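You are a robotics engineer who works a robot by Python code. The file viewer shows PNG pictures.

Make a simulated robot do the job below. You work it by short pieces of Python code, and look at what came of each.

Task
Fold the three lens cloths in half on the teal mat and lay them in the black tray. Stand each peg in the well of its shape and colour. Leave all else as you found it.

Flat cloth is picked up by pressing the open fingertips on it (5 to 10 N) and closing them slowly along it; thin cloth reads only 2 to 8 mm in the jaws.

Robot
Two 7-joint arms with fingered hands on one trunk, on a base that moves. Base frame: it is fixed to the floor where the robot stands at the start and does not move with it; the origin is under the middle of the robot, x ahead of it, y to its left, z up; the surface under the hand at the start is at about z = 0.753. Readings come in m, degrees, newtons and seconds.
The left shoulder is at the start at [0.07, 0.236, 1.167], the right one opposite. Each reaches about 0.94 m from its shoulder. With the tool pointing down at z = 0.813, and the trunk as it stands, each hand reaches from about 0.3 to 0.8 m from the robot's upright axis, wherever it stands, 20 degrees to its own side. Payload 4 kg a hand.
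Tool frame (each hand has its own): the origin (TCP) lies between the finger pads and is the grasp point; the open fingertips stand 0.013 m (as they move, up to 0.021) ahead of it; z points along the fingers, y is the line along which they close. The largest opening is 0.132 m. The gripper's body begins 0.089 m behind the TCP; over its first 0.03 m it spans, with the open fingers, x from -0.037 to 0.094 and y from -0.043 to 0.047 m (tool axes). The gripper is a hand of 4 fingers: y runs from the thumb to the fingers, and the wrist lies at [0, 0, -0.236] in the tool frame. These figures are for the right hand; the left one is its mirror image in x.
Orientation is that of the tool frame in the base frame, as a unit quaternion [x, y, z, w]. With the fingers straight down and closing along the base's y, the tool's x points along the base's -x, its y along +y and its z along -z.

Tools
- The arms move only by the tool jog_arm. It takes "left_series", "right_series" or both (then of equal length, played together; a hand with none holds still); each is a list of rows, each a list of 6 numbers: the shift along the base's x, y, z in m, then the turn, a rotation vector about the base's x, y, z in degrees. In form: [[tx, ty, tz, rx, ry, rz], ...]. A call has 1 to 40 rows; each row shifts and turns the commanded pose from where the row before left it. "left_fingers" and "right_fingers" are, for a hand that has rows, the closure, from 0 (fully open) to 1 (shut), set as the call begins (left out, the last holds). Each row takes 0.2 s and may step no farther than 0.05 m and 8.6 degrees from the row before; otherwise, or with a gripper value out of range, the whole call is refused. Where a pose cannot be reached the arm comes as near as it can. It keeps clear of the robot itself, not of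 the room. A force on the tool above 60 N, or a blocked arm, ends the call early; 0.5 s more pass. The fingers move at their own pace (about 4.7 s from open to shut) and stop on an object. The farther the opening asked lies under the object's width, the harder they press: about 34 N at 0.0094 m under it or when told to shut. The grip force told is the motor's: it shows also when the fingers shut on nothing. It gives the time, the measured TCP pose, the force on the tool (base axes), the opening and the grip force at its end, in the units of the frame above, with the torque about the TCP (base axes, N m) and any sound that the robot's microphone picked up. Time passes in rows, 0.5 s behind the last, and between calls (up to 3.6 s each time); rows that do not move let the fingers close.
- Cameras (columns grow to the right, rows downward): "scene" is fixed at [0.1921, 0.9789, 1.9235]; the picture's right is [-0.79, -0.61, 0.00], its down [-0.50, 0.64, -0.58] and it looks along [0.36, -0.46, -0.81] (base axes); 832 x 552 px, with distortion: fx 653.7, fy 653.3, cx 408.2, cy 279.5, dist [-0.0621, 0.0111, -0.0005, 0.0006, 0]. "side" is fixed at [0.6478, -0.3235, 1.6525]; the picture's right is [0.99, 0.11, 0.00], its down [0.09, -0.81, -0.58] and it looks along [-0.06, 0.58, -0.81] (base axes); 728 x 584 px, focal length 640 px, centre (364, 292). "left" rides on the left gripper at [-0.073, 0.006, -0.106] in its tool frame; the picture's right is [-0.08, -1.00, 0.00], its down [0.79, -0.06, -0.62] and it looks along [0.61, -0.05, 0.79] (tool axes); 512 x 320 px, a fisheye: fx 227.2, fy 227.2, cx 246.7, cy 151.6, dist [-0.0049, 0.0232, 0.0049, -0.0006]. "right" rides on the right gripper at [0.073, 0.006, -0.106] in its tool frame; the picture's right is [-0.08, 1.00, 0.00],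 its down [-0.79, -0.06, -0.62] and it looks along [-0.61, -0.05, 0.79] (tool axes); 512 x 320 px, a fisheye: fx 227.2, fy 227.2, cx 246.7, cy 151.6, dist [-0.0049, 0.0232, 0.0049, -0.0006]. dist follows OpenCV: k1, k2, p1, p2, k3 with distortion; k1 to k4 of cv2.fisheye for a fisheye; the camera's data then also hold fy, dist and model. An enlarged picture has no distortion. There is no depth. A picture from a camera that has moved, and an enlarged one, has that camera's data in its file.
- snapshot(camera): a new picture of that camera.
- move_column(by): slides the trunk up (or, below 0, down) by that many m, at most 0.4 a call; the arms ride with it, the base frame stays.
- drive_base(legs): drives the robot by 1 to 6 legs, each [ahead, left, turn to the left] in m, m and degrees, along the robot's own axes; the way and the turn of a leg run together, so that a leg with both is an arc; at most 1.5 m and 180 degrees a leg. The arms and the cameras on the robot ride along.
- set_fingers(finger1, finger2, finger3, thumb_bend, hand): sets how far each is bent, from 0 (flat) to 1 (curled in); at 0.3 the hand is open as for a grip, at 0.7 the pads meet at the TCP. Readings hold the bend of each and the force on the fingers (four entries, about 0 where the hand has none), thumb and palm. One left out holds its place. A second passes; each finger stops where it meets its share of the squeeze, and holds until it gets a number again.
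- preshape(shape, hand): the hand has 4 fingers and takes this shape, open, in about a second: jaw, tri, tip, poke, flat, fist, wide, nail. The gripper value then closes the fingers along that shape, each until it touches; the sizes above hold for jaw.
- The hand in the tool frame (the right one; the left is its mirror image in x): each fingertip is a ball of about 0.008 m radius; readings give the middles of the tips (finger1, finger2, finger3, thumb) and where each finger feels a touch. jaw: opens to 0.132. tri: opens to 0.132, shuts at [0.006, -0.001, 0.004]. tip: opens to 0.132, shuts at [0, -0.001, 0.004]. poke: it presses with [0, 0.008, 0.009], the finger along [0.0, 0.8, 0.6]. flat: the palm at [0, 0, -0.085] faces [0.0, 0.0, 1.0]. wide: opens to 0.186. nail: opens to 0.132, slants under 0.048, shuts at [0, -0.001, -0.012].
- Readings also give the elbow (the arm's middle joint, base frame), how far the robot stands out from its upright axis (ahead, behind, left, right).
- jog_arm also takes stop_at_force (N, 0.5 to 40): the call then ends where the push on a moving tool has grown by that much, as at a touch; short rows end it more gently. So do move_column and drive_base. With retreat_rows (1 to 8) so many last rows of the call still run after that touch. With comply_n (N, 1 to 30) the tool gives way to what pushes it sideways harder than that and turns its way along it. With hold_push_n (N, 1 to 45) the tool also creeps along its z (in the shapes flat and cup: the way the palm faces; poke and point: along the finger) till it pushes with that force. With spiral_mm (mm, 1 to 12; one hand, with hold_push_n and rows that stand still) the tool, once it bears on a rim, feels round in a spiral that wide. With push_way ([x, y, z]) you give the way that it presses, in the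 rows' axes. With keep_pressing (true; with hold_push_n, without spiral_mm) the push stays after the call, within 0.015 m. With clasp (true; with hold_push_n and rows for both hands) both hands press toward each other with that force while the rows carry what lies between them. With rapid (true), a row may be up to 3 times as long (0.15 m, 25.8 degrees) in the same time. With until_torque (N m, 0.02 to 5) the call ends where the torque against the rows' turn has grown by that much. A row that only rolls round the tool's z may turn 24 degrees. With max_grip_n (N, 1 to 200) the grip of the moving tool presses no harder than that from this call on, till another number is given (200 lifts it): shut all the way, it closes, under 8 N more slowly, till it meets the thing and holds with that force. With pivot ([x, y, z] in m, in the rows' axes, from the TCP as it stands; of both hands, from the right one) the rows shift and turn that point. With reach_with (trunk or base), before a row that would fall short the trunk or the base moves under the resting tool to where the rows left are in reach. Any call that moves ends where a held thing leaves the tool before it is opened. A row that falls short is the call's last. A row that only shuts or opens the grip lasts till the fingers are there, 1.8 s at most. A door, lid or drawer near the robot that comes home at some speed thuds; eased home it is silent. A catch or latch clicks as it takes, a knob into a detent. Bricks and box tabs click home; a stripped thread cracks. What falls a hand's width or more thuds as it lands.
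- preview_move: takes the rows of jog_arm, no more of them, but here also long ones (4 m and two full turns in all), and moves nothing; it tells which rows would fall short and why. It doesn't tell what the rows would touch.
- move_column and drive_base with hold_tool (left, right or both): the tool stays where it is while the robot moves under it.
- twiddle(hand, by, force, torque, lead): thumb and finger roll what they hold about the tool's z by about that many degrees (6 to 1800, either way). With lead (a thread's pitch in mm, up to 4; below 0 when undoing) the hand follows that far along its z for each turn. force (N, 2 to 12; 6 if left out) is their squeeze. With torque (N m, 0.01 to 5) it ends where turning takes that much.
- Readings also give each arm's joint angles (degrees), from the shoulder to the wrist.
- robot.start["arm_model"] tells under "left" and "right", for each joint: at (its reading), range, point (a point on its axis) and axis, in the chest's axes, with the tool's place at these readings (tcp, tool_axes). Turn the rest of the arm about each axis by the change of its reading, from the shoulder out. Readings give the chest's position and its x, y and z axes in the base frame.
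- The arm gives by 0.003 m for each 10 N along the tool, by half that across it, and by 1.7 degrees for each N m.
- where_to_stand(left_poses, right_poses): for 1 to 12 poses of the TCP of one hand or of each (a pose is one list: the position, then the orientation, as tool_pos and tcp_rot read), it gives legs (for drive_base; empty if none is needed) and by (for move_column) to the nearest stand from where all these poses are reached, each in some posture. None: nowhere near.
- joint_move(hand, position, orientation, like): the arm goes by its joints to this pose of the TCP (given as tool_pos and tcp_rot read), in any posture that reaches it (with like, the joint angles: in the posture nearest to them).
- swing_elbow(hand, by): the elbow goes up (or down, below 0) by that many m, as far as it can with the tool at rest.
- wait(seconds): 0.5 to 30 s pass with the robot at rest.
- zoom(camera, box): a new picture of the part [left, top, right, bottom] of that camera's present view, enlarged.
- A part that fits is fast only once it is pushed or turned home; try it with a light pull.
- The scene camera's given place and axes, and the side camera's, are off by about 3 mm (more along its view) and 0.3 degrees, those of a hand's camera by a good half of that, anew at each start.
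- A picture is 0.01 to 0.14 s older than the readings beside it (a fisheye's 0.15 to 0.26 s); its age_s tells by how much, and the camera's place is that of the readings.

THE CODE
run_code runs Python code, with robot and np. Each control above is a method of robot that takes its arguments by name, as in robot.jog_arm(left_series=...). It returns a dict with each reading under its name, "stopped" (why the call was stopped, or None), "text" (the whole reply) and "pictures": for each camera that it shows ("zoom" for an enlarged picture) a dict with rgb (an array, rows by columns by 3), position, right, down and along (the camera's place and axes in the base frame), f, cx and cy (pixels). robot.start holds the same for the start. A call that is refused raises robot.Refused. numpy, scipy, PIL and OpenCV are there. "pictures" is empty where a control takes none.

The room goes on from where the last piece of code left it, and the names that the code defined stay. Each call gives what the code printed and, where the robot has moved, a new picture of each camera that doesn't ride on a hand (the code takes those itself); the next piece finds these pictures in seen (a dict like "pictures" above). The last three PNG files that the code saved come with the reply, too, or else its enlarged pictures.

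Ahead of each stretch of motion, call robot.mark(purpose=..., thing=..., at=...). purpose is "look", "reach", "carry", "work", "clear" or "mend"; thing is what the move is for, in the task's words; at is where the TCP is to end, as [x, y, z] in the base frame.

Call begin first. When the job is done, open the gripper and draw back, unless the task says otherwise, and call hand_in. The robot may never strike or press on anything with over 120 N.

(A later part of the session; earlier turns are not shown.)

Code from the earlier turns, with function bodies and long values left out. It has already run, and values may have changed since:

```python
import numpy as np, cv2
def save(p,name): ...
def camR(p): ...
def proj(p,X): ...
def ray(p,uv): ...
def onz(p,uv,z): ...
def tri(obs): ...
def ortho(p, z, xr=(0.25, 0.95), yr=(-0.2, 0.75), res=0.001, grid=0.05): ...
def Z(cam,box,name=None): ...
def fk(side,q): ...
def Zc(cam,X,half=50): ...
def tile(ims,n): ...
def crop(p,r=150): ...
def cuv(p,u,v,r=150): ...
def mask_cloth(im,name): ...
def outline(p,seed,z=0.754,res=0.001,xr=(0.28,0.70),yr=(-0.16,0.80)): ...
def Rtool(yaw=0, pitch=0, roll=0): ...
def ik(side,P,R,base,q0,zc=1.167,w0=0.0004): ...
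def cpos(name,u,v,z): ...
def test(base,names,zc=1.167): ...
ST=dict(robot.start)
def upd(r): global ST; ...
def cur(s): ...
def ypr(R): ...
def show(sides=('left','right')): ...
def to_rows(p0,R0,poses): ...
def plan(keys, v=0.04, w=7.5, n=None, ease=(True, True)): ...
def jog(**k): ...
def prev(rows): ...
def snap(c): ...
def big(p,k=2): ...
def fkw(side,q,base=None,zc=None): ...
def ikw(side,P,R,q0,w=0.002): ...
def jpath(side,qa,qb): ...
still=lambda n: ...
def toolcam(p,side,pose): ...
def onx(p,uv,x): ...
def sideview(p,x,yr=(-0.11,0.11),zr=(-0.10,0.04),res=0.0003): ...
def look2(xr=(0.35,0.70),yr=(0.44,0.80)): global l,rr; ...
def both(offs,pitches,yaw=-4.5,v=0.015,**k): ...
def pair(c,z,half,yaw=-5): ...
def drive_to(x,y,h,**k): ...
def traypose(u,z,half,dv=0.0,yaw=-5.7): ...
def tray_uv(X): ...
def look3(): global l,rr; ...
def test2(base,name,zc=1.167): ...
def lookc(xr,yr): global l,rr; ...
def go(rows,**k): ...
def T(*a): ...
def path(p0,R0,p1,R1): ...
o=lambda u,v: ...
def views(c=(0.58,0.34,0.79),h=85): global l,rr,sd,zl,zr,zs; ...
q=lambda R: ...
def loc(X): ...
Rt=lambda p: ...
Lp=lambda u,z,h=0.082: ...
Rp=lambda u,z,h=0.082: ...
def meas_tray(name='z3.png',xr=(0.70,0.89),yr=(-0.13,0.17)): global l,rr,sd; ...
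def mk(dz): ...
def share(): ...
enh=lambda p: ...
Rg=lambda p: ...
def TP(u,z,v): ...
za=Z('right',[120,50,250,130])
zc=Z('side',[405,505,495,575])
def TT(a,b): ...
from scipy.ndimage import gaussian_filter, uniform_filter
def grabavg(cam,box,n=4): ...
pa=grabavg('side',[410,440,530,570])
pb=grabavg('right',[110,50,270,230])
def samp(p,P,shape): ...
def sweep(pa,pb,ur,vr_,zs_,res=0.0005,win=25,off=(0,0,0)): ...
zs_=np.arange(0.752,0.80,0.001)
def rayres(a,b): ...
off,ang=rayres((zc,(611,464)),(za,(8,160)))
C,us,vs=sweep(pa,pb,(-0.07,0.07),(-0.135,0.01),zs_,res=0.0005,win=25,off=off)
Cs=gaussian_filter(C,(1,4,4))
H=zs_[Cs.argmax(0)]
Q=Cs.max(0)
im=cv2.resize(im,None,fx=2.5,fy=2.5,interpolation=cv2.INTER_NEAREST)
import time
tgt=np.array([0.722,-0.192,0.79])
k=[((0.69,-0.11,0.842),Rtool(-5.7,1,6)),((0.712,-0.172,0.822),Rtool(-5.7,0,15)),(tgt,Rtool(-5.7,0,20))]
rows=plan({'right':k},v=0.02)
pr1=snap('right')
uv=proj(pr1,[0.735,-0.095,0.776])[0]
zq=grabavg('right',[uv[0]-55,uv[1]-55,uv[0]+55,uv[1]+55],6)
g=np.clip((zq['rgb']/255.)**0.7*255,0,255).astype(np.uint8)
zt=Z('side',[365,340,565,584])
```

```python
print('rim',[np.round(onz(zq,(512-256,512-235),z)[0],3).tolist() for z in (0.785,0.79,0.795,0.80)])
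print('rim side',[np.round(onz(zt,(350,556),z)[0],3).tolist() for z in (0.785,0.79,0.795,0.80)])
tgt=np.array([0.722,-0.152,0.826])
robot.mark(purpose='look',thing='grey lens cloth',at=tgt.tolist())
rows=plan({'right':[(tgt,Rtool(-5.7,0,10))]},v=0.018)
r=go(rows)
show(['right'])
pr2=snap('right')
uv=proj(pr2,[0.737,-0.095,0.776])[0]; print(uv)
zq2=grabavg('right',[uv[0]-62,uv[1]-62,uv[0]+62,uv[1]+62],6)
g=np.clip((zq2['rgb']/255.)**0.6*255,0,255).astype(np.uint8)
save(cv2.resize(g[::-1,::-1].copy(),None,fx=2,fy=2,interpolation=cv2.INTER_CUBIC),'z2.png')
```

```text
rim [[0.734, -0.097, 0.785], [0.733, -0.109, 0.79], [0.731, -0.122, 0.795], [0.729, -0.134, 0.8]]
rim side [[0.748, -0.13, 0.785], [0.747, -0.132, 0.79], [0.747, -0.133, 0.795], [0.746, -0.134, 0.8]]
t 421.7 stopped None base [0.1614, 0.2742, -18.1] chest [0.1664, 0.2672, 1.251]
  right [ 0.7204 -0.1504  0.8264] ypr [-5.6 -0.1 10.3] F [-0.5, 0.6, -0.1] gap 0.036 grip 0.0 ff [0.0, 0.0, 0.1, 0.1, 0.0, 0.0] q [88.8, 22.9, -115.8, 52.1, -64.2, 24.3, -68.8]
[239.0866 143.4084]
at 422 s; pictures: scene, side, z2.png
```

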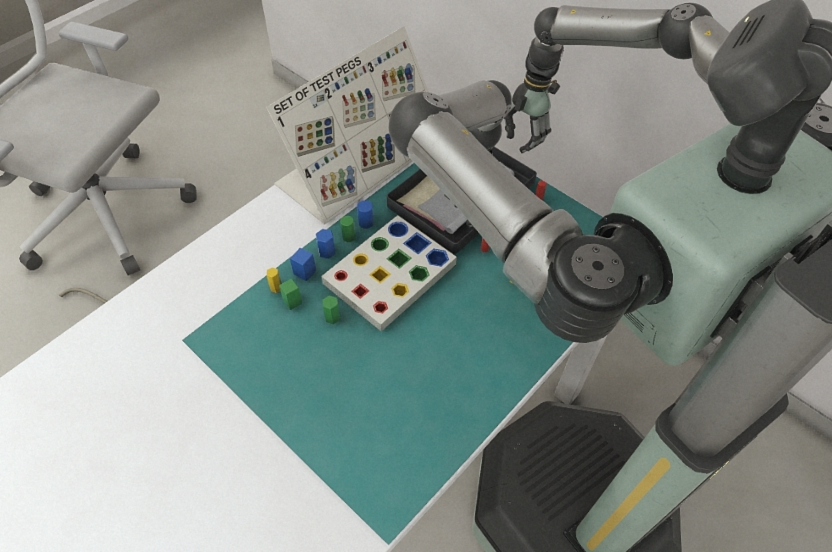

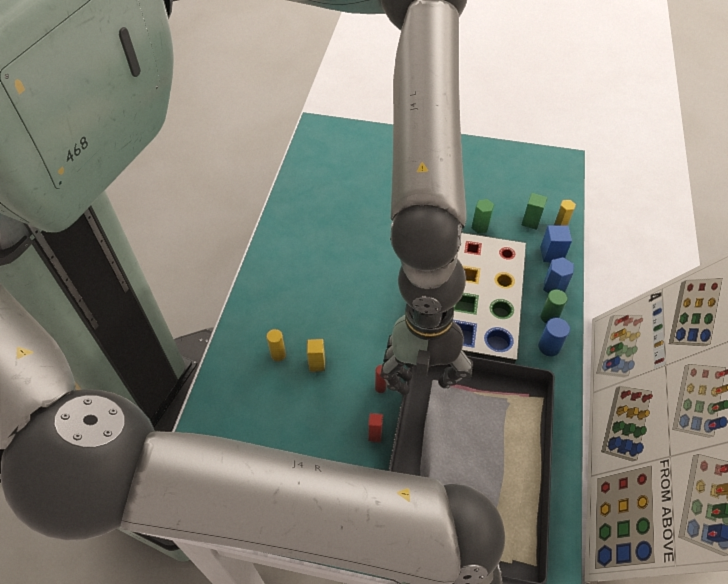

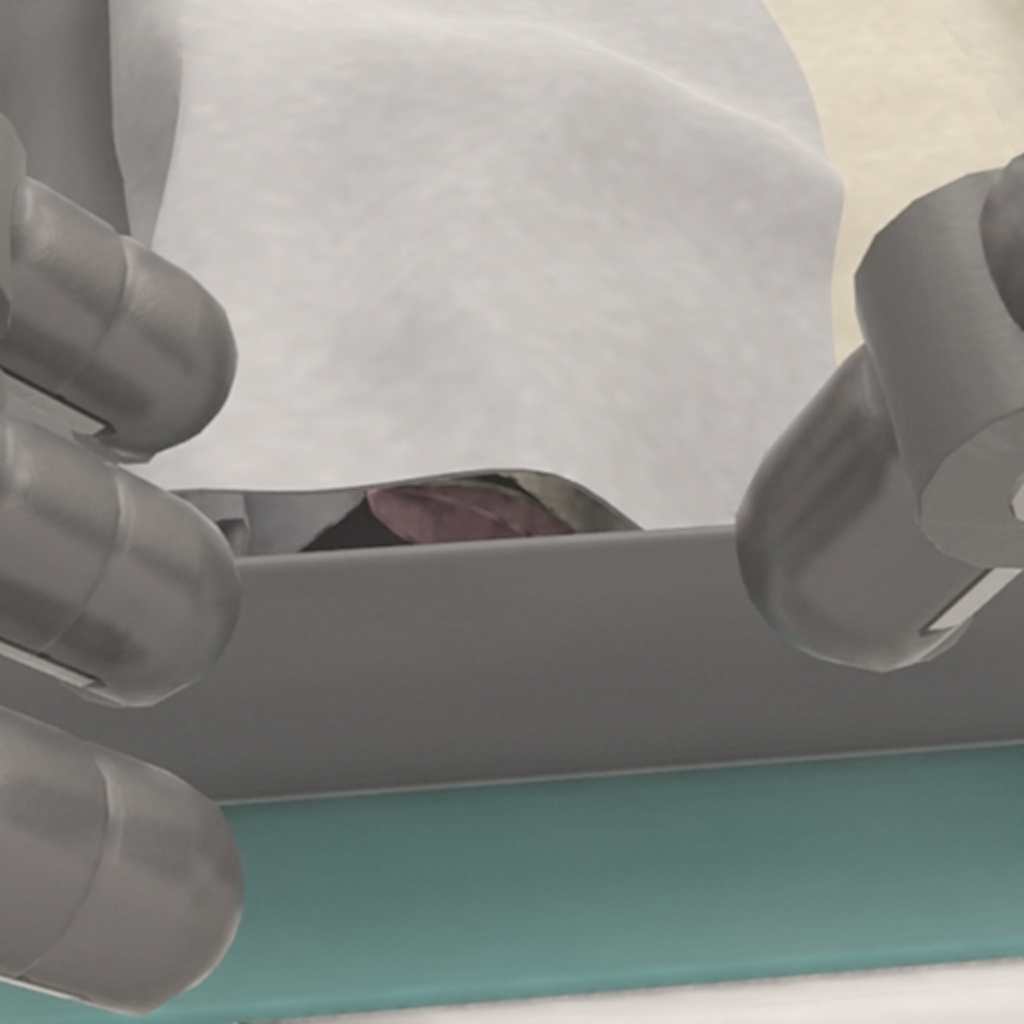

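```python
def orthoT(p,z,ur=(-0.12,0.12),vr_=(-0.16,0.16),res=0.0003,grid=0.02,gam=1.0):
    us=np.arange(ur[1],ur[0],-res); vs=np.arange(vr_[1],vr_[0],-res)
    U,V=np.meshgrid(us,vs,indexing='ij')
    O=cpos('tray',0,0,0); eu=cpos('tray',1,0,0)-O; ev=cpos('tray',0,1,0)-O
    P=O+U.ravel()[:,None]*eu+V.ravel()[:,None]*ev+[0,0,z]
    uv=proj(p,P).reshape(*U.shape,2).astype(np.float32)
    im=np.uint8(np.clip((np.clip(cv2.remap(p['rgb'].astype(np.float32),uv[...,0],uv[...,1],cv2.INTER_CUBIC),0,255)/255)**gam*255,0,255))
    ov=im.copy()
    xs=np.arange(np.ceil(ur[0]/grid)*grid,ur[1],grid); ys=np.arange(np.ceil(vr_[0]/grid)*grid,vr_[1],grid)
    for x in xs: r=int(round((ur[1]-x)/res)); cv2.line(ov,(0,r),(im.shape[1],r),(255,255,255),1)
    for y in ys: c=int(round((vr_[1]-y)/res)); cv2.line(ov,(c,0),(c,im.shape[0]),(255,255,255),1)
    im=cv2.addWeighted(im,0.8,ov,0.2,0)
    for x in xs: cv2.putText(im,'%d'%round(x*100),(0,int(round((ur[1]-x)/res))),0,0.5,(255,0,0),1)
    for y in ys: cv2.putText(im,'%d'%round(y*100),(int(round((vr_[1]-y)/res))-10,14),0,0.5,(255,0,0),1)
    return im
save(orthoT(zt,0.768),'z1.png')
pl_=grabavg('left',[170,50,420,300],3); save(np.uint8(pl_['rgb']),'z2.png')
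```

```text
at 422 s; pictures: z1.png, z2.png
```

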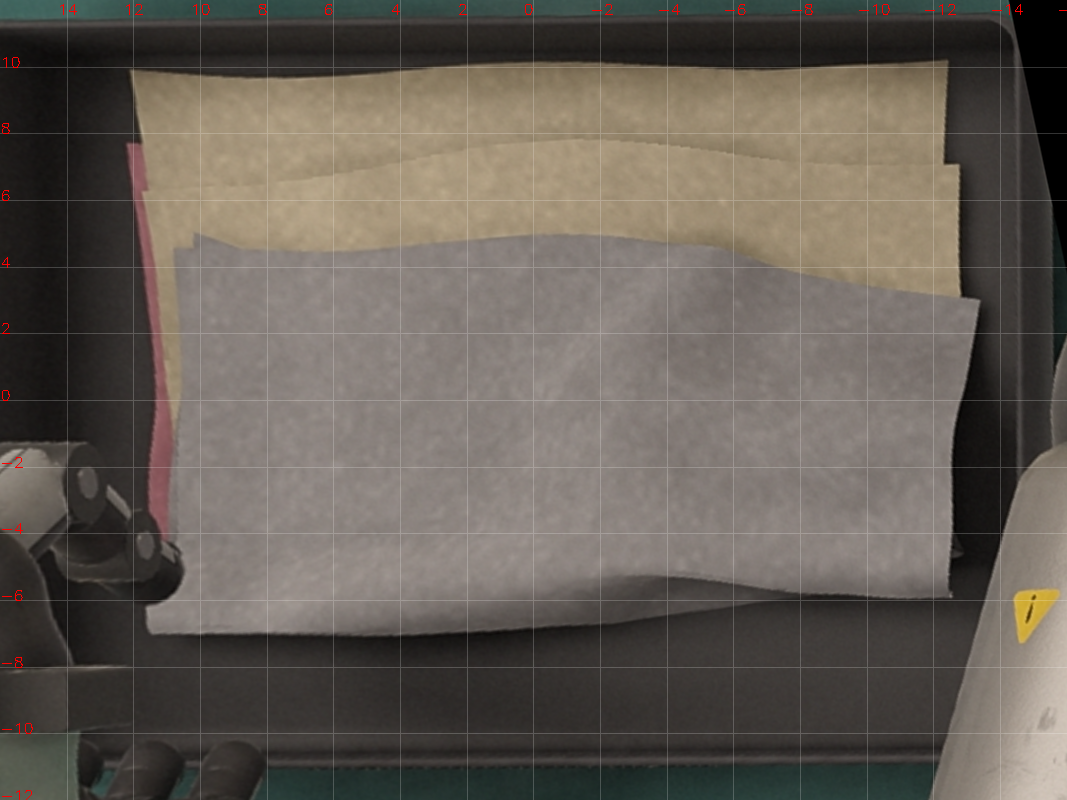

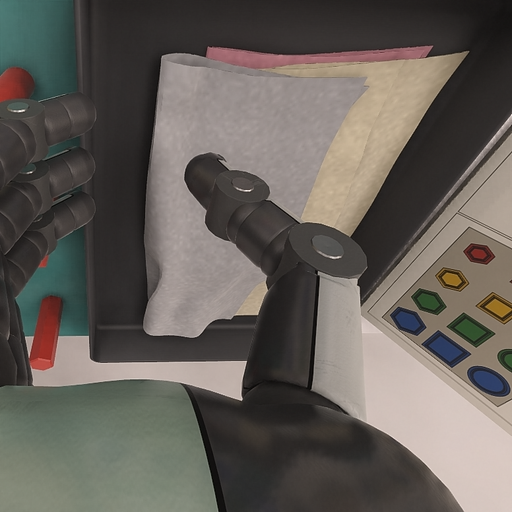

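```python
import linecache
keys=[k for k in linecache.cache if str(k).startswith('code')]
print(len(keys),keys[-5:])
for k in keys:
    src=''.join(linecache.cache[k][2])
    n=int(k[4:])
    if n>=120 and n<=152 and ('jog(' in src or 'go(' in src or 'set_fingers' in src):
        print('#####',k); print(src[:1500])
```

```text
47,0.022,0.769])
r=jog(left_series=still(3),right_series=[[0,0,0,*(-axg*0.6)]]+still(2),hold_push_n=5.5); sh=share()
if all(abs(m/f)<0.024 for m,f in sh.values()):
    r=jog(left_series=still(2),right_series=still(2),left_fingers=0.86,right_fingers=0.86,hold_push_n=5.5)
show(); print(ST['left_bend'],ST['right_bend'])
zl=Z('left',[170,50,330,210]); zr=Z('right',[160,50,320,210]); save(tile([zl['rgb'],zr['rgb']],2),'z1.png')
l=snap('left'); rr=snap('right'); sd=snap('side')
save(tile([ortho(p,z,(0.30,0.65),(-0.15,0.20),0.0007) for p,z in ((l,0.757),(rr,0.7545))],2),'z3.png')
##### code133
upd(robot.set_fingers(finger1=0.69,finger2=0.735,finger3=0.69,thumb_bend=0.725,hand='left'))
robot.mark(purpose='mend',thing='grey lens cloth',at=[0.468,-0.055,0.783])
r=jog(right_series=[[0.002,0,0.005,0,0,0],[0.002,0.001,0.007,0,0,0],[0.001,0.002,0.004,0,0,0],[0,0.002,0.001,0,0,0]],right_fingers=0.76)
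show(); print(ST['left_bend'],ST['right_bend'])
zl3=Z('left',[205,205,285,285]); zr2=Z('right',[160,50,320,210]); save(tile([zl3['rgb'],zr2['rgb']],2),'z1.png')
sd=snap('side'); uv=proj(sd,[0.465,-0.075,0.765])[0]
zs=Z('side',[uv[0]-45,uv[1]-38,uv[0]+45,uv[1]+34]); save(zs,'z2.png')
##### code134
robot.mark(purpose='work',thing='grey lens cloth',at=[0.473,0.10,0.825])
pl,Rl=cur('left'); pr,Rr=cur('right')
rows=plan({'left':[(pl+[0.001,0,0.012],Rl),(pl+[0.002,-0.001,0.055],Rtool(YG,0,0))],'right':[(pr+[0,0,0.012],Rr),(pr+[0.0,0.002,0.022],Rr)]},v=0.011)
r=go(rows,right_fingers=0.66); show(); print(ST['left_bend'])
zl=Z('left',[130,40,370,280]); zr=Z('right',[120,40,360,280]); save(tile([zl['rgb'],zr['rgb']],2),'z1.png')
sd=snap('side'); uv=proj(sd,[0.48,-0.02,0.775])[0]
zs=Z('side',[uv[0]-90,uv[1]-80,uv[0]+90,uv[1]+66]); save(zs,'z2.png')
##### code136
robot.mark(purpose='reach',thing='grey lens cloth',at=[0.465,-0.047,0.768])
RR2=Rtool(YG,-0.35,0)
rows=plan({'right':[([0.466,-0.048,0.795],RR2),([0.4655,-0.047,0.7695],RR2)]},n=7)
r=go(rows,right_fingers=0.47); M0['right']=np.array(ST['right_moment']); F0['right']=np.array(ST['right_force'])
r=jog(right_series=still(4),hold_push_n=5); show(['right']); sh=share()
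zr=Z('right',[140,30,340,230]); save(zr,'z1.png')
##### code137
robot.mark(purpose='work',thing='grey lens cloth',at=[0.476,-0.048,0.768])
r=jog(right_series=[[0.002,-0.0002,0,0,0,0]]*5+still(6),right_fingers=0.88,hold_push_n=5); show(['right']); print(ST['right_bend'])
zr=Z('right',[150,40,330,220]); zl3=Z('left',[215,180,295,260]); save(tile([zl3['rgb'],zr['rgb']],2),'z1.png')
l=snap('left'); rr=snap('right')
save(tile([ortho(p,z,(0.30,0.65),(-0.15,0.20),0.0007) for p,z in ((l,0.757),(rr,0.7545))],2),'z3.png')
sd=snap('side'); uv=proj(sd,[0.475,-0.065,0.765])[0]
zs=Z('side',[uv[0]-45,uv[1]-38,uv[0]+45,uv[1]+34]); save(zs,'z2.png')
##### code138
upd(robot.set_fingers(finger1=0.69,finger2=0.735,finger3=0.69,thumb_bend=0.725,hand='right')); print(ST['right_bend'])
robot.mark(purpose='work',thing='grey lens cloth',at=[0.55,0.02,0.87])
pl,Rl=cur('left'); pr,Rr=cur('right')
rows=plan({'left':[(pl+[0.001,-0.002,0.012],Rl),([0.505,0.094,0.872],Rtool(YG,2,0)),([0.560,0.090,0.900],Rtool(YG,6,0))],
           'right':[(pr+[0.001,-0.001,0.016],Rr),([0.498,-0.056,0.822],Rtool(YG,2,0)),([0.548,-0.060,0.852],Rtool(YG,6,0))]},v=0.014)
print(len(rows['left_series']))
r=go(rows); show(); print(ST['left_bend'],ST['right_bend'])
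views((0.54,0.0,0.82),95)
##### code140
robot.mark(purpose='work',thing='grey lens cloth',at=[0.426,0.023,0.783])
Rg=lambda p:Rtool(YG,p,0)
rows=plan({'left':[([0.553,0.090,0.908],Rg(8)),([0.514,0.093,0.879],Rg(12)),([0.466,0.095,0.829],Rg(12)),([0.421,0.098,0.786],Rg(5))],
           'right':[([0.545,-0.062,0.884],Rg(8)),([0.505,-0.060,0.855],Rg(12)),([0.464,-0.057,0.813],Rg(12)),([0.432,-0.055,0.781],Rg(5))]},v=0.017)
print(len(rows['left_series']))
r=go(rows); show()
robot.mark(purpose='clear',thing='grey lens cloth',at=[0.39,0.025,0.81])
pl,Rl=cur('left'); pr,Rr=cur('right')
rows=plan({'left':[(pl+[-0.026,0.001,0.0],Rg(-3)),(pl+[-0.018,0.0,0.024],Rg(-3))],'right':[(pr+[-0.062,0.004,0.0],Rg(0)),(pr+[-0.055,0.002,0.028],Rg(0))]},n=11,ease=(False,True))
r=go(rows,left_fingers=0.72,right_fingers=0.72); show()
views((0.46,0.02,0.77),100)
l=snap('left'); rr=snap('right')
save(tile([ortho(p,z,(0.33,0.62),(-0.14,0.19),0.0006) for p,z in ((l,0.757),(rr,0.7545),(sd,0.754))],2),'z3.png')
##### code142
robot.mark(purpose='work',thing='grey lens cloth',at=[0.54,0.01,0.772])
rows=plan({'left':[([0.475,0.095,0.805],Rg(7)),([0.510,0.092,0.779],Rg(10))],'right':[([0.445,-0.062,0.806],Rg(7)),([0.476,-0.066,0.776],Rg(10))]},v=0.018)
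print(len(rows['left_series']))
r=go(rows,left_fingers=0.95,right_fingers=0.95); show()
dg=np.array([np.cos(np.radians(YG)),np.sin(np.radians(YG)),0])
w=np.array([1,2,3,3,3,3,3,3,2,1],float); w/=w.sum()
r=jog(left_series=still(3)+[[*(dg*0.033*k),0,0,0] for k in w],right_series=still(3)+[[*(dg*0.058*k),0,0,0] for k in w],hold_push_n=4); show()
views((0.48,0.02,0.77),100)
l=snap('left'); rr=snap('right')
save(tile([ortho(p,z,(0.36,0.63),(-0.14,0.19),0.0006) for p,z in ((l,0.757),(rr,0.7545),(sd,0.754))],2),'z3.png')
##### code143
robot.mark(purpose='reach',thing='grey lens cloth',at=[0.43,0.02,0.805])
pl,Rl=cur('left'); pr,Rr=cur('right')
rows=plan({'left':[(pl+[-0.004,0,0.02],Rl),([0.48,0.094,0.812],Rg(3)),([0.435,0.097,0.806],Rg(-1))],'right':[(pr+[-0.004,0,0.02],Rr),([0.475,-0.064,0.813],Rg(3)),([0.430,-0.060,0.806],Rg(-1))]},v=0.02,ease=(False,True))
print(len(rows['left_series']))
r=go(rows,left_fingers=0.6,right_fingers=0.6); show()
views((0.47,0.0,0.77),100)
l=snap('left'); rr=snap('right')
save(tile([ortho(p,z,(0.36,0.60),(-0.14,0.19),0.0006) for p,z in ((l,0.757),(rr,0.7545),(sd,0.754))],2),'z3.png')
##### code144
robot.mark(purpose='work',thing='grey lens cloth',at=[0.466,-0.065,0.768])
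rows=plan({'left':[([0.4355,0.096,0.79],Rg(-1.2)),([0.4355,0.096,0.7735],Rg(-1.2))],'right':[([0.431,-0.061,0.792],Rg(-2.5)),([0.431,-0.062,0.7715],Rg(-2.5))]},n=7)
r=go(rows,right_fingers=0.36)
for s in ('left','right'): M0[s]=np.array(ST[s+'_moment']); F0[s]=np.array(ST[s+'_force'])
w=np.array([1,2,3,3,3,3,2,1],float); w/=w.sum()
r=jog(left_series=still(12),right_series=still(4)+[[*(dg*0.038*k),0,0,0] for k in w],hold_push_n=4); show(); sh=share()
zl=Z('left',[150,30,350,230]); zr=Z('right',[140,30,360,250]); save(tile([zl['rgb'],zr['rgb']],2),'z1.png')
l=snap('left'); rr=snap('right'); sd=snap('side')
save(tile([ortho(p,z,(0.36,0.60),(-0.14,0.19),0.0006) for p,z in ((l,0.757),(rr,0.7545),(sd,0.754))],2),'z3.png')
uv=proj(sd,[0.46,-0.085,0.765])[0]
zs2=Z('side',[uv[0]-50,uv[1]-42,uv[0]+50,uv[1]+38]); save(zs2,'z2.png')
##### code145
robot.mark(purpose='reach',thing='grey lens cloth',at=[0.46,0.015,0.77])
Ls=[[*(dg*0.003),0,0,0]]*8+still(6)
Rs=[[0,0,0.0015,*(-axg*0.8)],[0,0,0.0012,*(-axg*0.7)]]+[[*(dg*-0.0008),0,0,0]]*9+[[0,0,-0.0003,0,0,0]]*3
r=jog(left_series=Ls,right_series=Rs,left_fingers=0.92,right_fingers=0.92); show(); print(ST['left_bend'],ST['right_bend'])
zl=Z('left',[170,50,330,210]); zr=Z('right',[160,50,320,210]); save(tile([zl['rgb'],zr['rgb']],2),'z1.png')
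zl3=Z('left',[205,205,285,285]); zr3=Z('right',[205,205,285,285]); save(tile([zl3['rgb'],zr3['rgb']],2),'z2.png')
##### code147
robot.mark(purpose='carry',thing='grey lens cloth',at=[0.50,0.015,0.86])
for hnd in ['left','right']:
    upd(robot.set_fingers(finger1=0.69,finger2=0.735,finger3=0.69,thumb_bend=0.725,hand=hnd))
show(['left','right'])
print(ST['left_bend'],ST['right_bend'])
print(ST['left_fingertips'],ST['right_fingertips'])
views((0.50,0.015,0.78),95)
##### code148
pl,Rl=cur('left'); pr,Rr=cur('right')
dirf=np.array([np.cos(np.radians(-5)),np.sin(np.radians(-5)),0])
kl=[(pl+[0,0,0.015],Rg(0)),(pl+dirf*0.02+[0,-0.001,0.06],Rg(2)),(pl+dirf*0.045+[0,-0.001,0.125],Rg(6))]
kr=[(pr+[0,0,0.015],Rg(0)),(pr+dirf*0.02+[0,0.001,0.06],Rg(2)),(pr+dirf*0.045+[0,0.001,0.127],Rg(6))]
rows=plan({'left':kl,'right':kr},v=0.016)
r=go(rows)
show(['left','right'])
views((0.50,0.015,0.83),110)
at 422 s; pictures: none, as the robot has not moved
```

```python
robot.mark(purpose='mend',thing='grey lens cloth',at=np.round(TP(0.012,0.785,-0.008),3).tolist())
kl=[(TP(-0.035,0.838,0.080),Rt(1)),(TP(0.004,0.826,0.078),Rt(0)),(TP(0.010,0.804,0.078),Rt(-0.5))]
kr=[(TP(-0.010,0.838,-0.135),Rtool(-5.7,0,5)),(TP(0.010,0.828,-0.099),Rt(0)),(TP(0.013,0.806,-0.095),Rt(-0.5))]
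rows=plan({'left':kl,'right':kr},v=0.016)
r=go(rows,left_fingers=0.715,right_fingers=0.795)
show(['left','right'])
zl=Z('left',[150,40,350,240]); zr=Z('right',[140,40,340,240]); save(tile([zl['rgb'],zr['rgb']],2),'z1.png')
a=orthoT(zl,0.771,(-0.05,0.09),(0.02,0.15),0.0003); b=orthoT(zr,0.767,(-0.05,0.09),(-0.155,-0.025),0.0003)
save(np.hstack([a,b]),'z2.png')
def tips(s):
    p,R=cur(s); return np.array([p+R@np.array(t) for t in ST[s+'_fingertips']])
for s in ('left','right'): print(s,[np.round(np.r_[tray_uv(t),t[2]],4).tolist() for t in tips(s)])
```

```text
t 424.7 stopped None base [0.1614, 0.2742, -18.1] chest [0.167, 0.268, 1.2511]
  left [0.7779 0.1025 0.8039] ypr [-5.7 -0.5 -0. ] F [0.0, 0.2, 0.1] gap 0.0371 grip 0.0 ff [0.0, 0.0, 0.0, 0.1, 0.0, 0.0] q [89.6, -4.2, -126.2, 49.0, -60.8, 22.6, -18.5]
  right [ 0.7647 -0.0713  0.8062] ypr [-5.5  0.1  0.1] F [-0.4, 0.7, -0.1] gap 0.0269 grip 0.1 ff [0.0, 0.0, 0.0, 0.0, 0.0, 0.0] q [86.1, 4.0, -119.9, 39.1, -66.6, 20.2, -62.2]
left [[-0.0161, 0.1004, 0.7991], [-0.0168, 0.0786, 0.7993], [-0.0174, 0.0544, 0.7992], [0.0384, 0.0775, 0.7998]]
right [[-0.0066, -0.1189, 0.8004], [-0.0066, -0.0967, 0.8017], [-0.007, -0.0734, 0.8013], [0.0367, -0.096, 0.803]]
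at 425 s; pictures: scene, side, z1.png, z2.png
```

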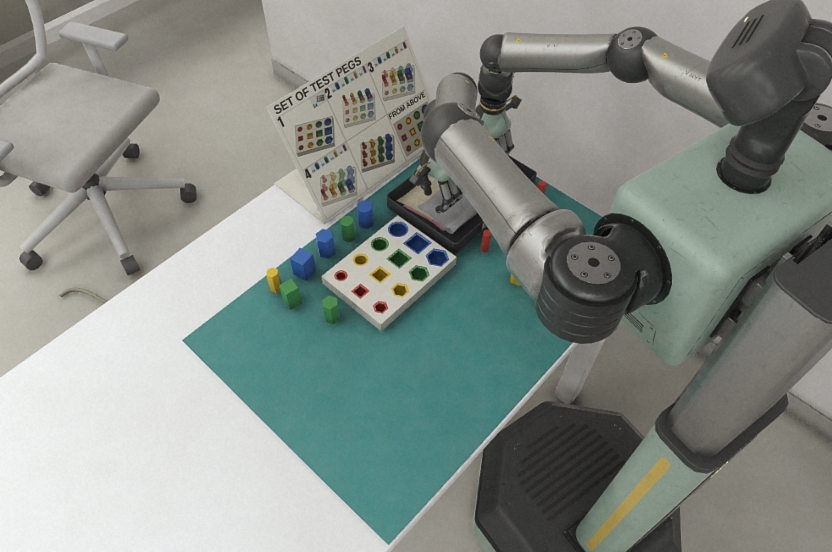

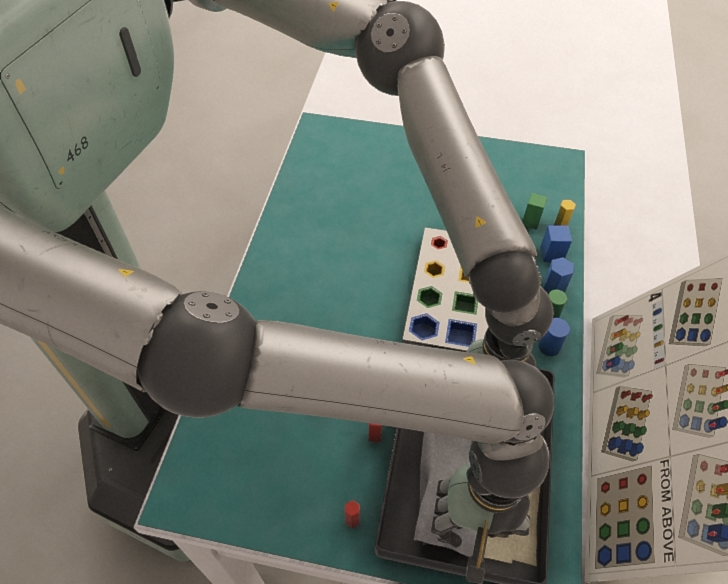

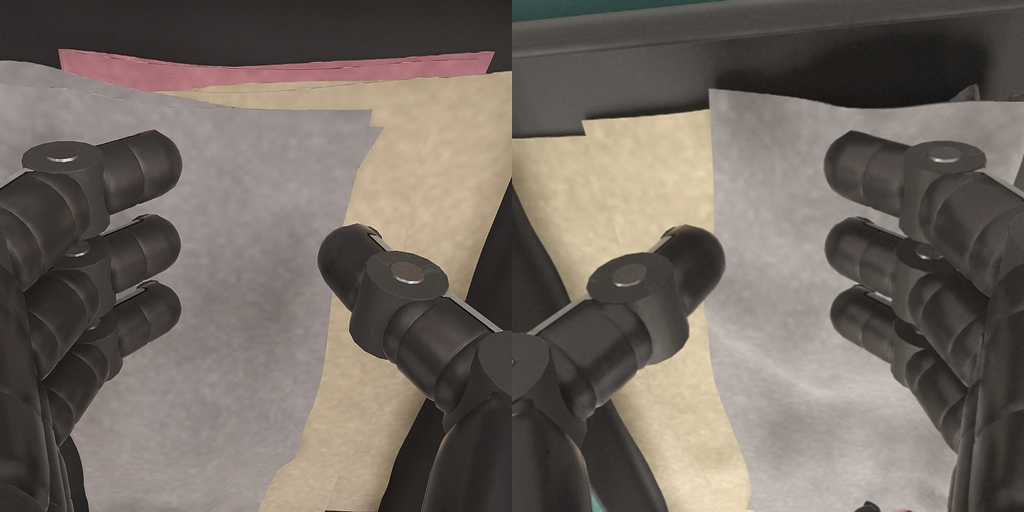

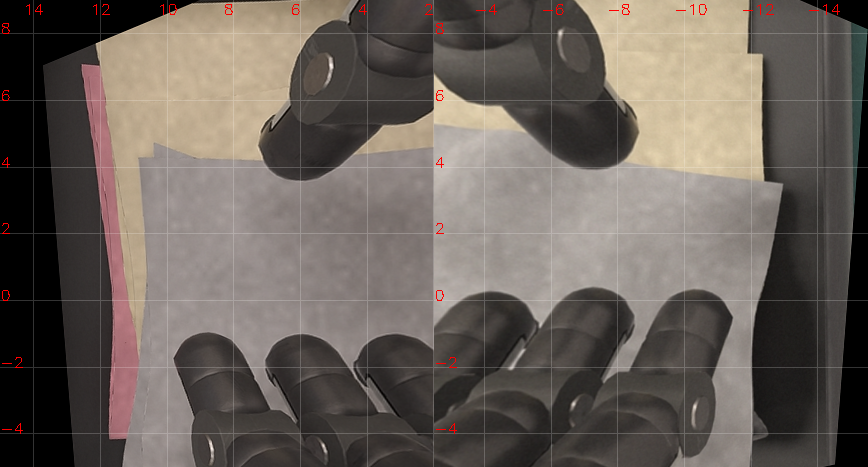

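```python
YG=-5.7; axg=np.array([-np.sin(np.radians(YG)),np.cos(np.radians(YG)),0]); dg=np.array([np.cos(np.radians(YG)),np.sin(np.radians(YG)),0])
rows=plan({'left':[(TP(0.0058,0.7875,0.078),Rt(-0.5))],'right':[(TP(0.0115,0.786,-0.096),Rt(-0.3))]},n=5)
r=go(rows); show()
M0={s:np.array(ST[s+'_moment']) for s in ('left','right')}; F0={s:np.array(ST[s+'_force']) for s in ('left','right')}
r=jog(left_series=still(6),right_series=still(6),hold_push_n=5); show(); sh=share()
zl=Z('left',[150,40,350,240]); zr=Z('right',[140,40,340,240]); save(tile([zl['rgb'],zr['rgb']],2),'z1.png')
for s in ('left','right'): print(s,[np.round(np.r_[tray_uv(t),t[2]],4).tolist() for t in tips(s)])
```

```text
t 426.2 stopped None base [0.1614, 0.2742, -18.1] chest [0.167, 0.268, 1.2511]
  left [0.7727 0.1029 0.7881] ypr [-5.7 -0.5 -0. ] F [-0.1, 0.1, 0.3] gap 0.0371 grip 0.0 ff [0.0, 0.1, 0.1, 0.0, 0.0, 0.0] q [88.0, -4.3, -126.3, 48.8, -59.9, 21.5, -18.2]
  right [ 0.7622 -0.0707  0.7856] ypr [-6.  -0.5 -0.2] F [-0.4, 0.4, 0.1] gap 0.0269 grip 0.1 ff [0.0, 0.0, 0.0, 0.0, 0.1, 0.0] q [83.7, 2.2, -121.4, 35.5, -65.5, 21.1, -62.4]
t 427.9 stopped None base [0.1614, 0.2742, -18.1] chest [0.1667, 0.2682, 1.2511]
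  left [0.7726 0.1036 0.7774] ypr [-5.6 -0.5 -0. ] F [0.2, 0.4, 1.0] gap 0.0371 grip 0.0 ff [0.1, 0.0, 0.0, 0.0, 0.1, 0.0] q [86.6, -5.0, -127.1, 46.9, -59.2, 21.6, -18.7]
  right [ 0.7621 -0.0709  0.7765] ypr [-6.  -0.6 -0.1] F [0.0, 0.7, 1.6] gap 0.0266 grip 0.1 ff [0.0, 0.0, 0.0, 0.0, 0.0, 0.0] q [82.5, 1.1, -122.5, 33.0, -64.7, 22.1, -62.9]
{'left': array([0.034, 0.7  ]), 'right': array([0.038, 1.5  ])}
left [[-0.0216, 0.1009, 0.7726], [-0.0222, 0.0791, 0.7728], [-0.0228, 0.0549, 0.7727], [0.033, 0.0781, 0.7733]]
right [[-0.0095, -0.1186, 0.771], [-0.0092, -0.0964, 0.7722], [-0.0085, -0.0725, 0.7716], [0.0341, -0.096, 0.7731]]
at 428 s; pictures: scene, side, z1.png
```

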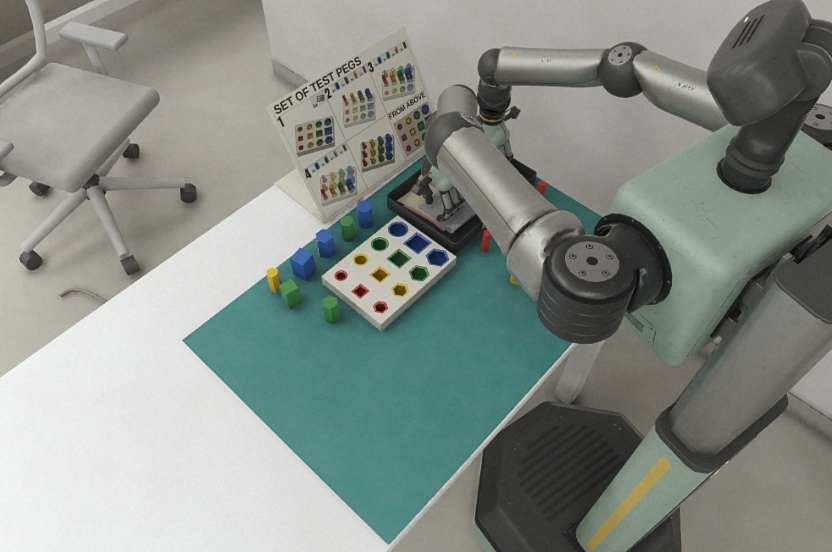

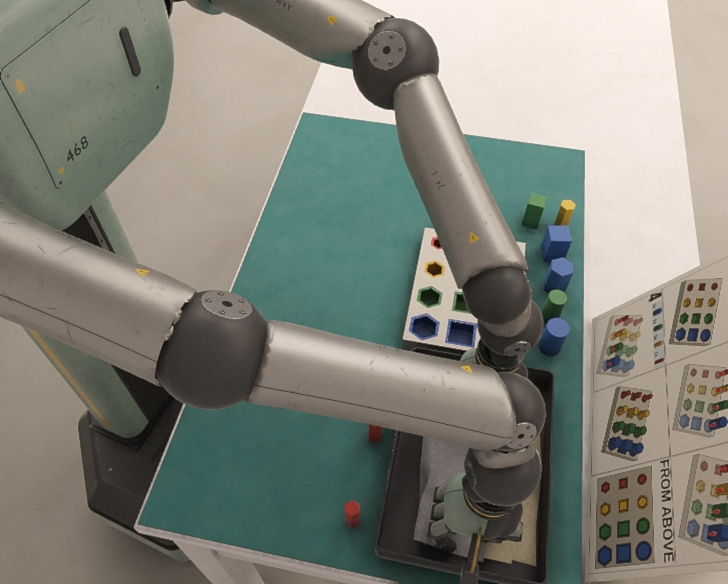

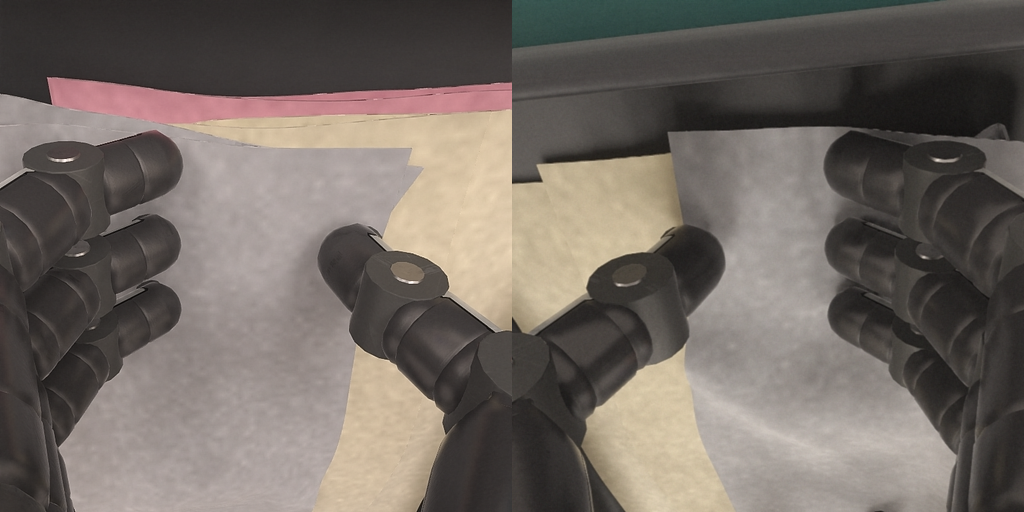

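```python
r=jog(left_series=[[0,0,0,*(axg*0.4)]]+still(4),right_series=[[0,0,0,*(axg*0.6)]]+still(4),hold_push_n=5.5); show(); sh=share()
zl=Z('left',[150,40,350,240]); zr=Z('right',[140,40,340,240]); save(tile([zl['rgb'],zr['rgb']],2),'z1.png')
for s in ('left','right'): print(s,[np.round(np.r_[tray_uv(t),t[2]],4).tolist() for t in tips(s)])
```

```text
t 429.2 stopped None base [0.1614, 0.2742, -18.1] chest [0.1657, 0.2686, 1.2511]
  left [0.773  0.1034 0.776 ] ypr [-5.8 -0.7 -0.1] F [0.5, 0.6, 7.0] gap 0.0374 grip 0.0 ff [0.0, 0.1, 0.0, 0.0, 0.0, 0.0] q [86.2, -5.4, -127.5, 45.7, -59.1, 22.5, -19.3]
  right [ 0.7626 -0.0712  0.7741] ypr [-6.  -1.3 -0.1] F [-0.4, 0.5, 4.5] gap 0.0276 grip 0.0 ff [0.0, 0.0, 0.0, 0.0, 0.0, 0.1] q [81.3, -1.9, -126.0, 27.3, -64.8, 26.7, -64.2]
{'left': array([0.068, 6.7  ]), 'right': array([0.023, 4.4  ])}
left [[-0.0211, 0.1009, 0.7713], [-0.0218, 0.0791, 0.7715], [-0.0225, 0.0549, 0.7715], [0.0334, 0.0778, 0.7717]]
right [[-0.009, -0.1189, 0.7689], [-0.0088, -0.0967, 0.7701], [-0.0089, -0.0735, 0.7699], [0.0346, -0.0963, 0.7704]]
at 429 s; pictures: scene, side, z1.png
```

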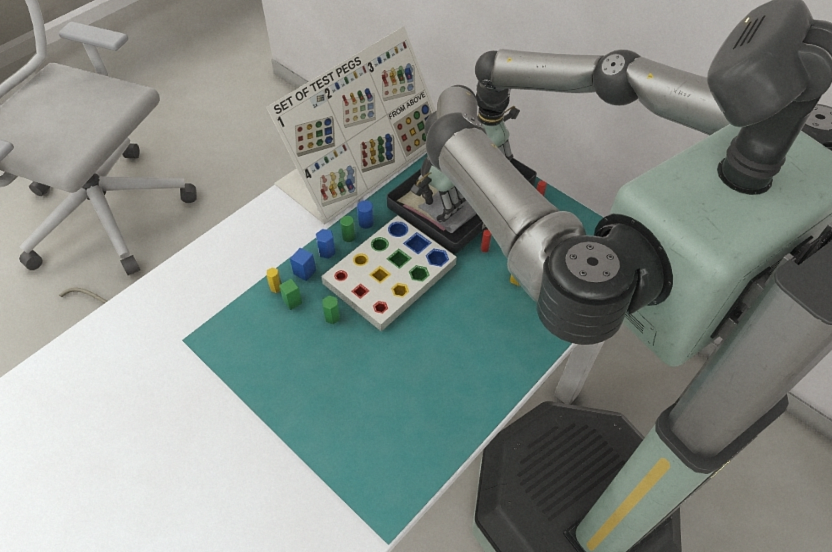

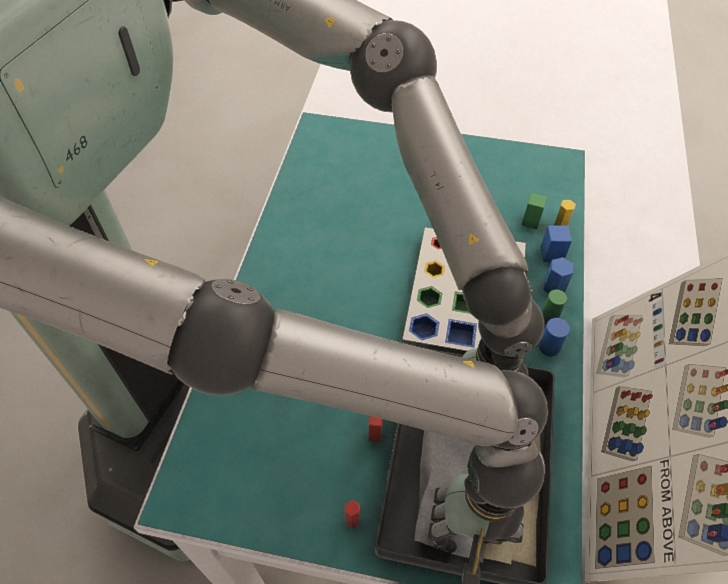

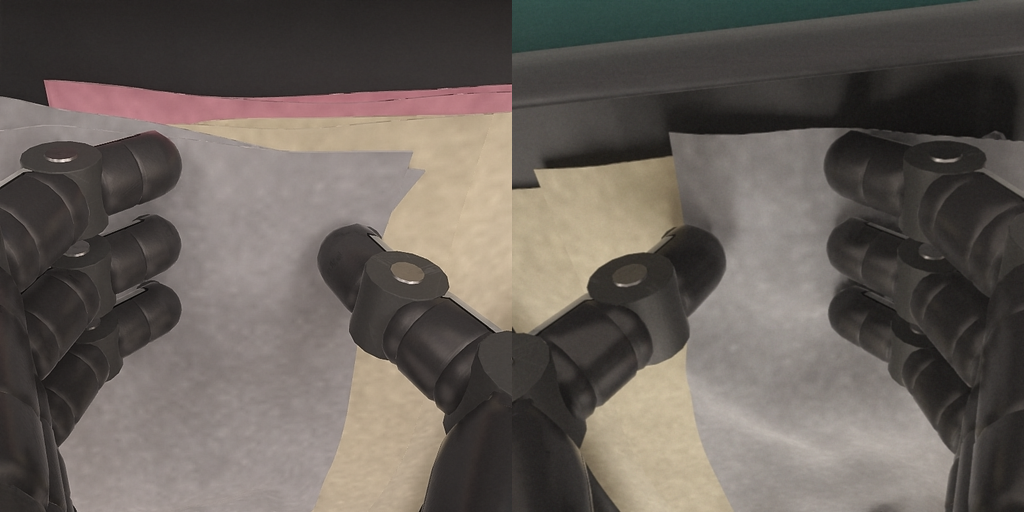

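```python
Ls=[[*(dg*0.0026),0,0,0]]*6+still(4); Rs=[[*(dg*0.0025),0,0,0]]*4+still(6)
print(robot.preview_move(left_series=Ls,right_series=Rs)['text'][:60])
r=jog(left_series=Ls,right_series=Rs,left_fingers=0.92,right_fingers=0.92,hold_push_n=5); show(); print(ST['left_bend'],ST['right_bend'])
zl=Z('left',[170,50,330,210]); zr=Z('right',[160,50,320,210]); save(tile([zl['rgb'],zr['rgb']],2),'z1.png')
zc=Z('side',[440,500,530,572]); save(zc,'z2.png')
```

```text
every row is in reach
left fingertips at the last pose, as n
t 431.7 stopped None base [0.1614, 0.2742, -18.1] chest [0.1652, 0.2686, 1.2511]
  left [0.7887 0.1014 0.7751] ypr [-5.8 -1.  -0.1] F [-1.6, 0.1, 5.9] gap 0.0059 grip 0.9 ff [0.0, 0.0, 0.0, 0.0, 0.0, 0.0] q [84.4, -9.2, -131.5, 36.4, -58.8, 28.5, -22.5]
  right [ 0.7726 -0.0718  0.7725] ypr [-6.  -1.3 -0.1] F [-1.4, 0.2, 5.8] gap 0.0053 grip 1.0 ff [0.0, 0.0, 0.0, 0.1, 0.0, 0.0] q [79.7, -7.1, -138.7, 19.3, -59.9, 39.1, -60.5]
[0.7, 0.68, 0.69, 0.68] [0.7, 0.69, 0.7, 0.68]
at 432 s; pictures: scene, side, z1.png, z2.png
```

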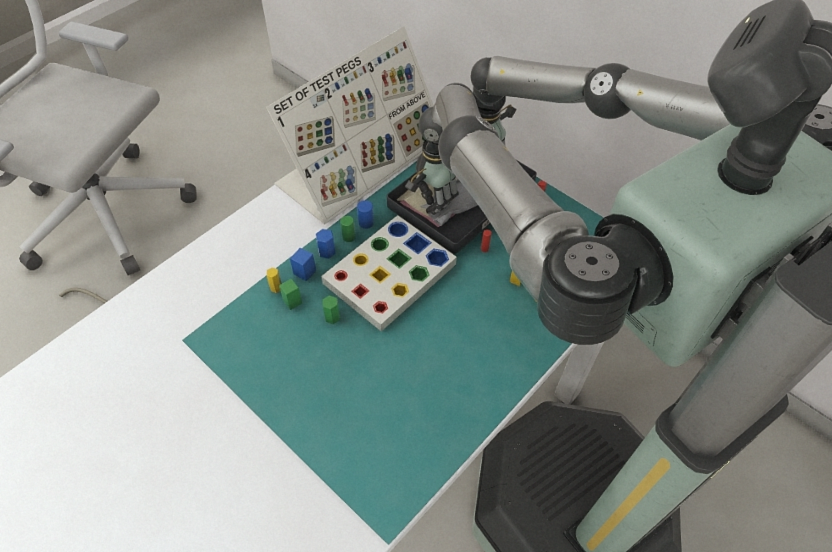

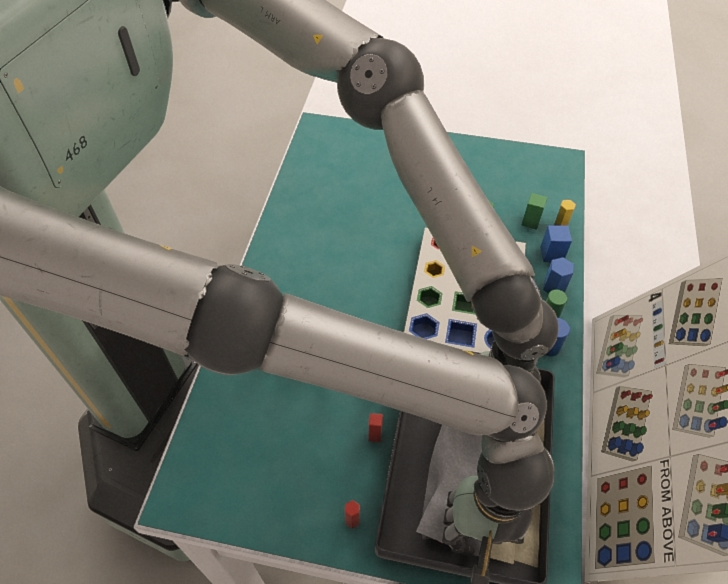

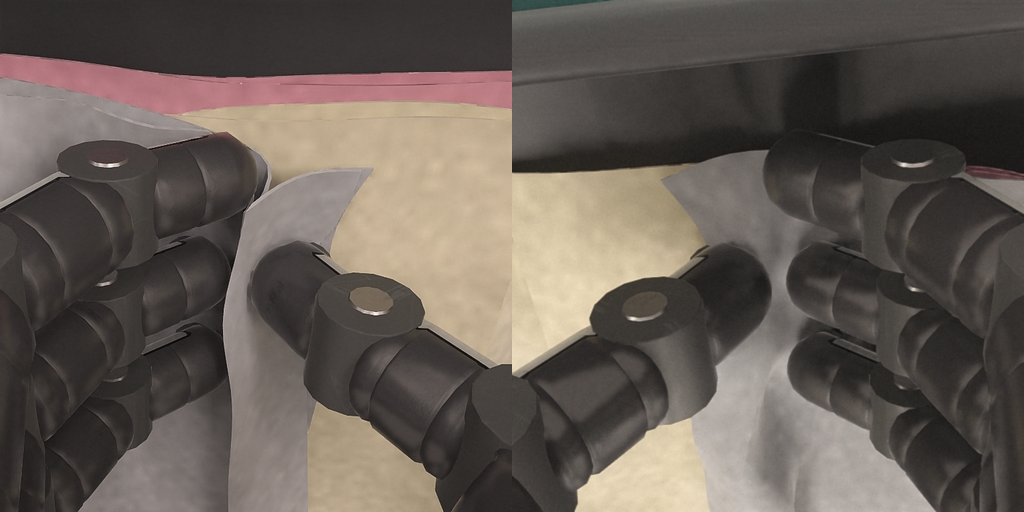

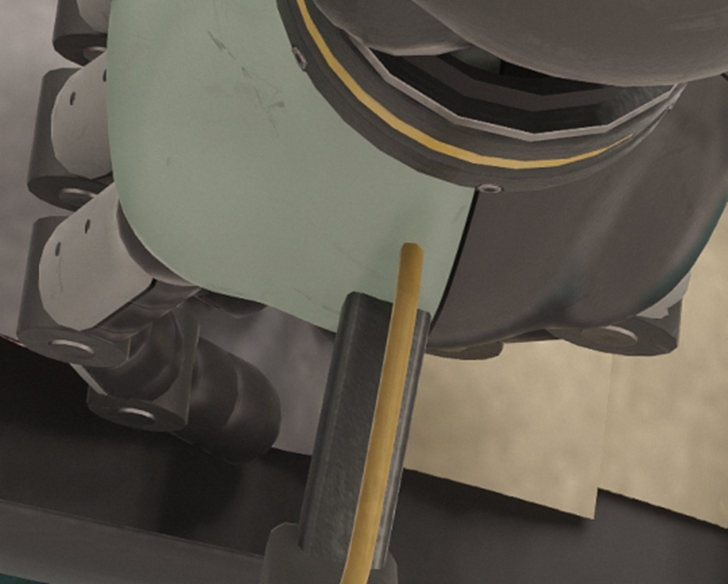

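```python
za=grabavg('left',[225,75,305,155],3); zb=grabavg('right',[200,85,300,185],3)
def enh(p,lo=60,hi=200): return np.uint8(np.clip((p['rgb'].astype(float)-lo)/(hi-lo)*255,0,255))
save(tile([enh(za),enh(zb)],2),'z1.png')
zl=Z('left',[130,30,370,270]); zr=Z('right',[120,30,360,270]); save(tile([zl['rgb'],zr['rgb']],2),'z2.png')
zc=Zc('scene',[0.78,0.12,0.77],35); save(zc,'z3.png')
```

```text
at 432 s; pictures: z1.png, z2.png, z3.png
```

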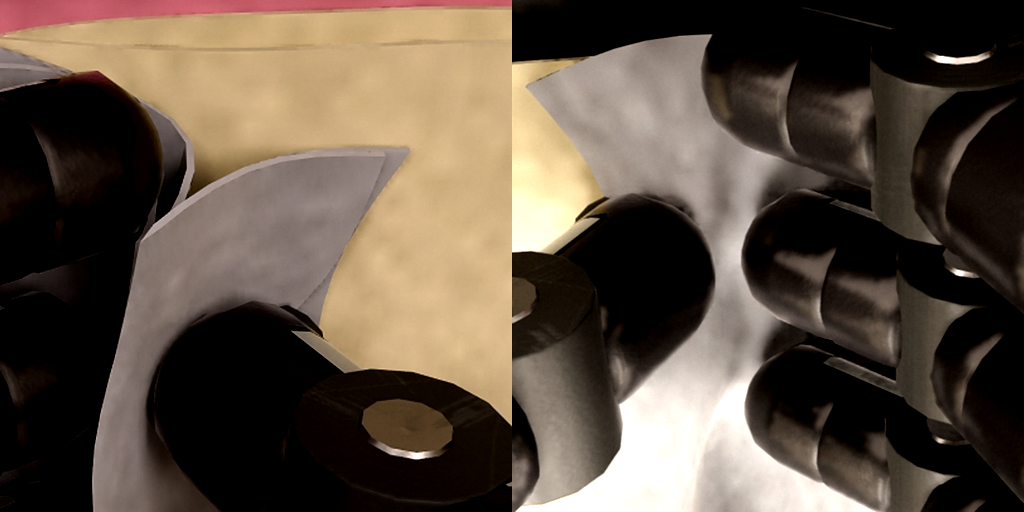

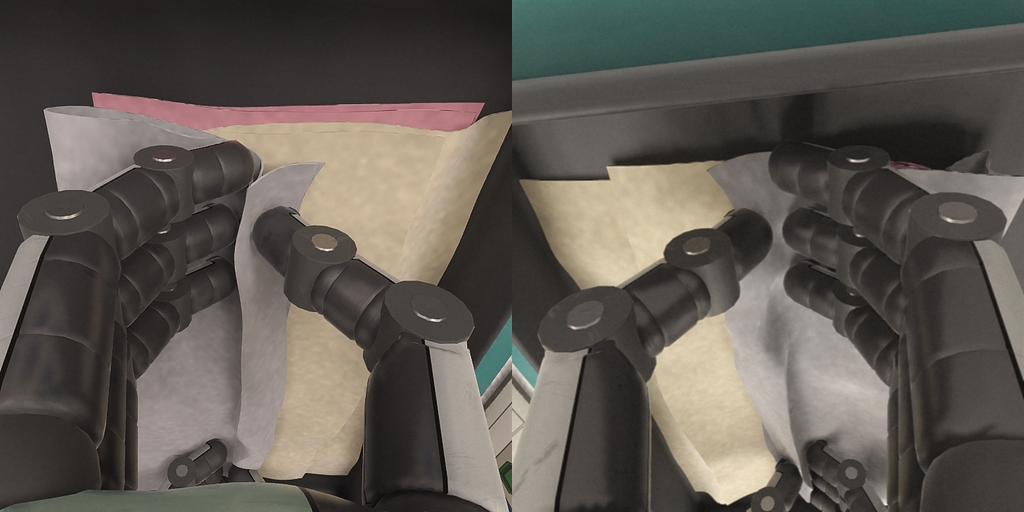

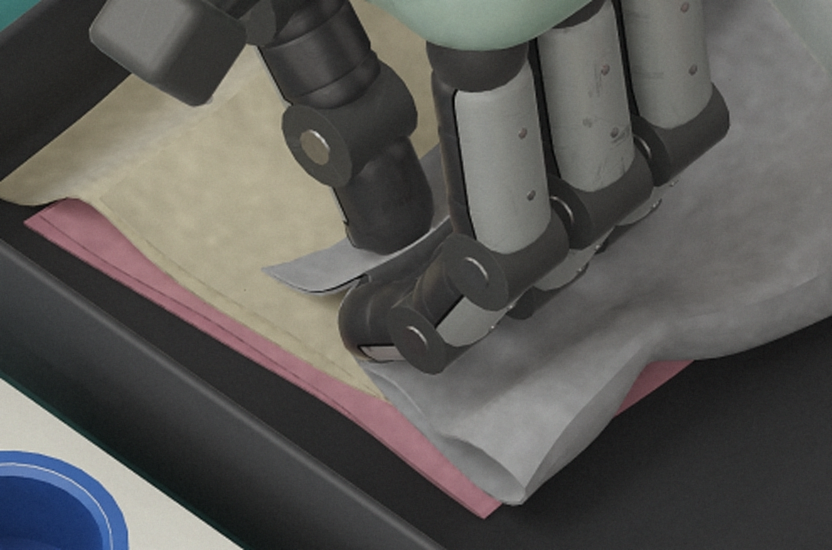

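```python
pl_=Z('left',[120,20,420,300]); pr_=Z('right',[90,20,390,300])
a=orthoT(pl_,0.767,(-0.11,0.12),(-0.02,0.155),0.0004); b=orthoT(pr_,0.765,(-0.11,0.12),(-0.155,0.02),0.0004)
save(np.hstack([a,b]),'z1.png')
zt2=Z('side',[365,340,565,584]); save(zt2,'z2.png')
zc=Zc('scene',[0.80,0.08,0.77],50); save(zc,'z3.png')
```

```text
at 432 s; pictures: z1.png, z2.png, z3.png
```

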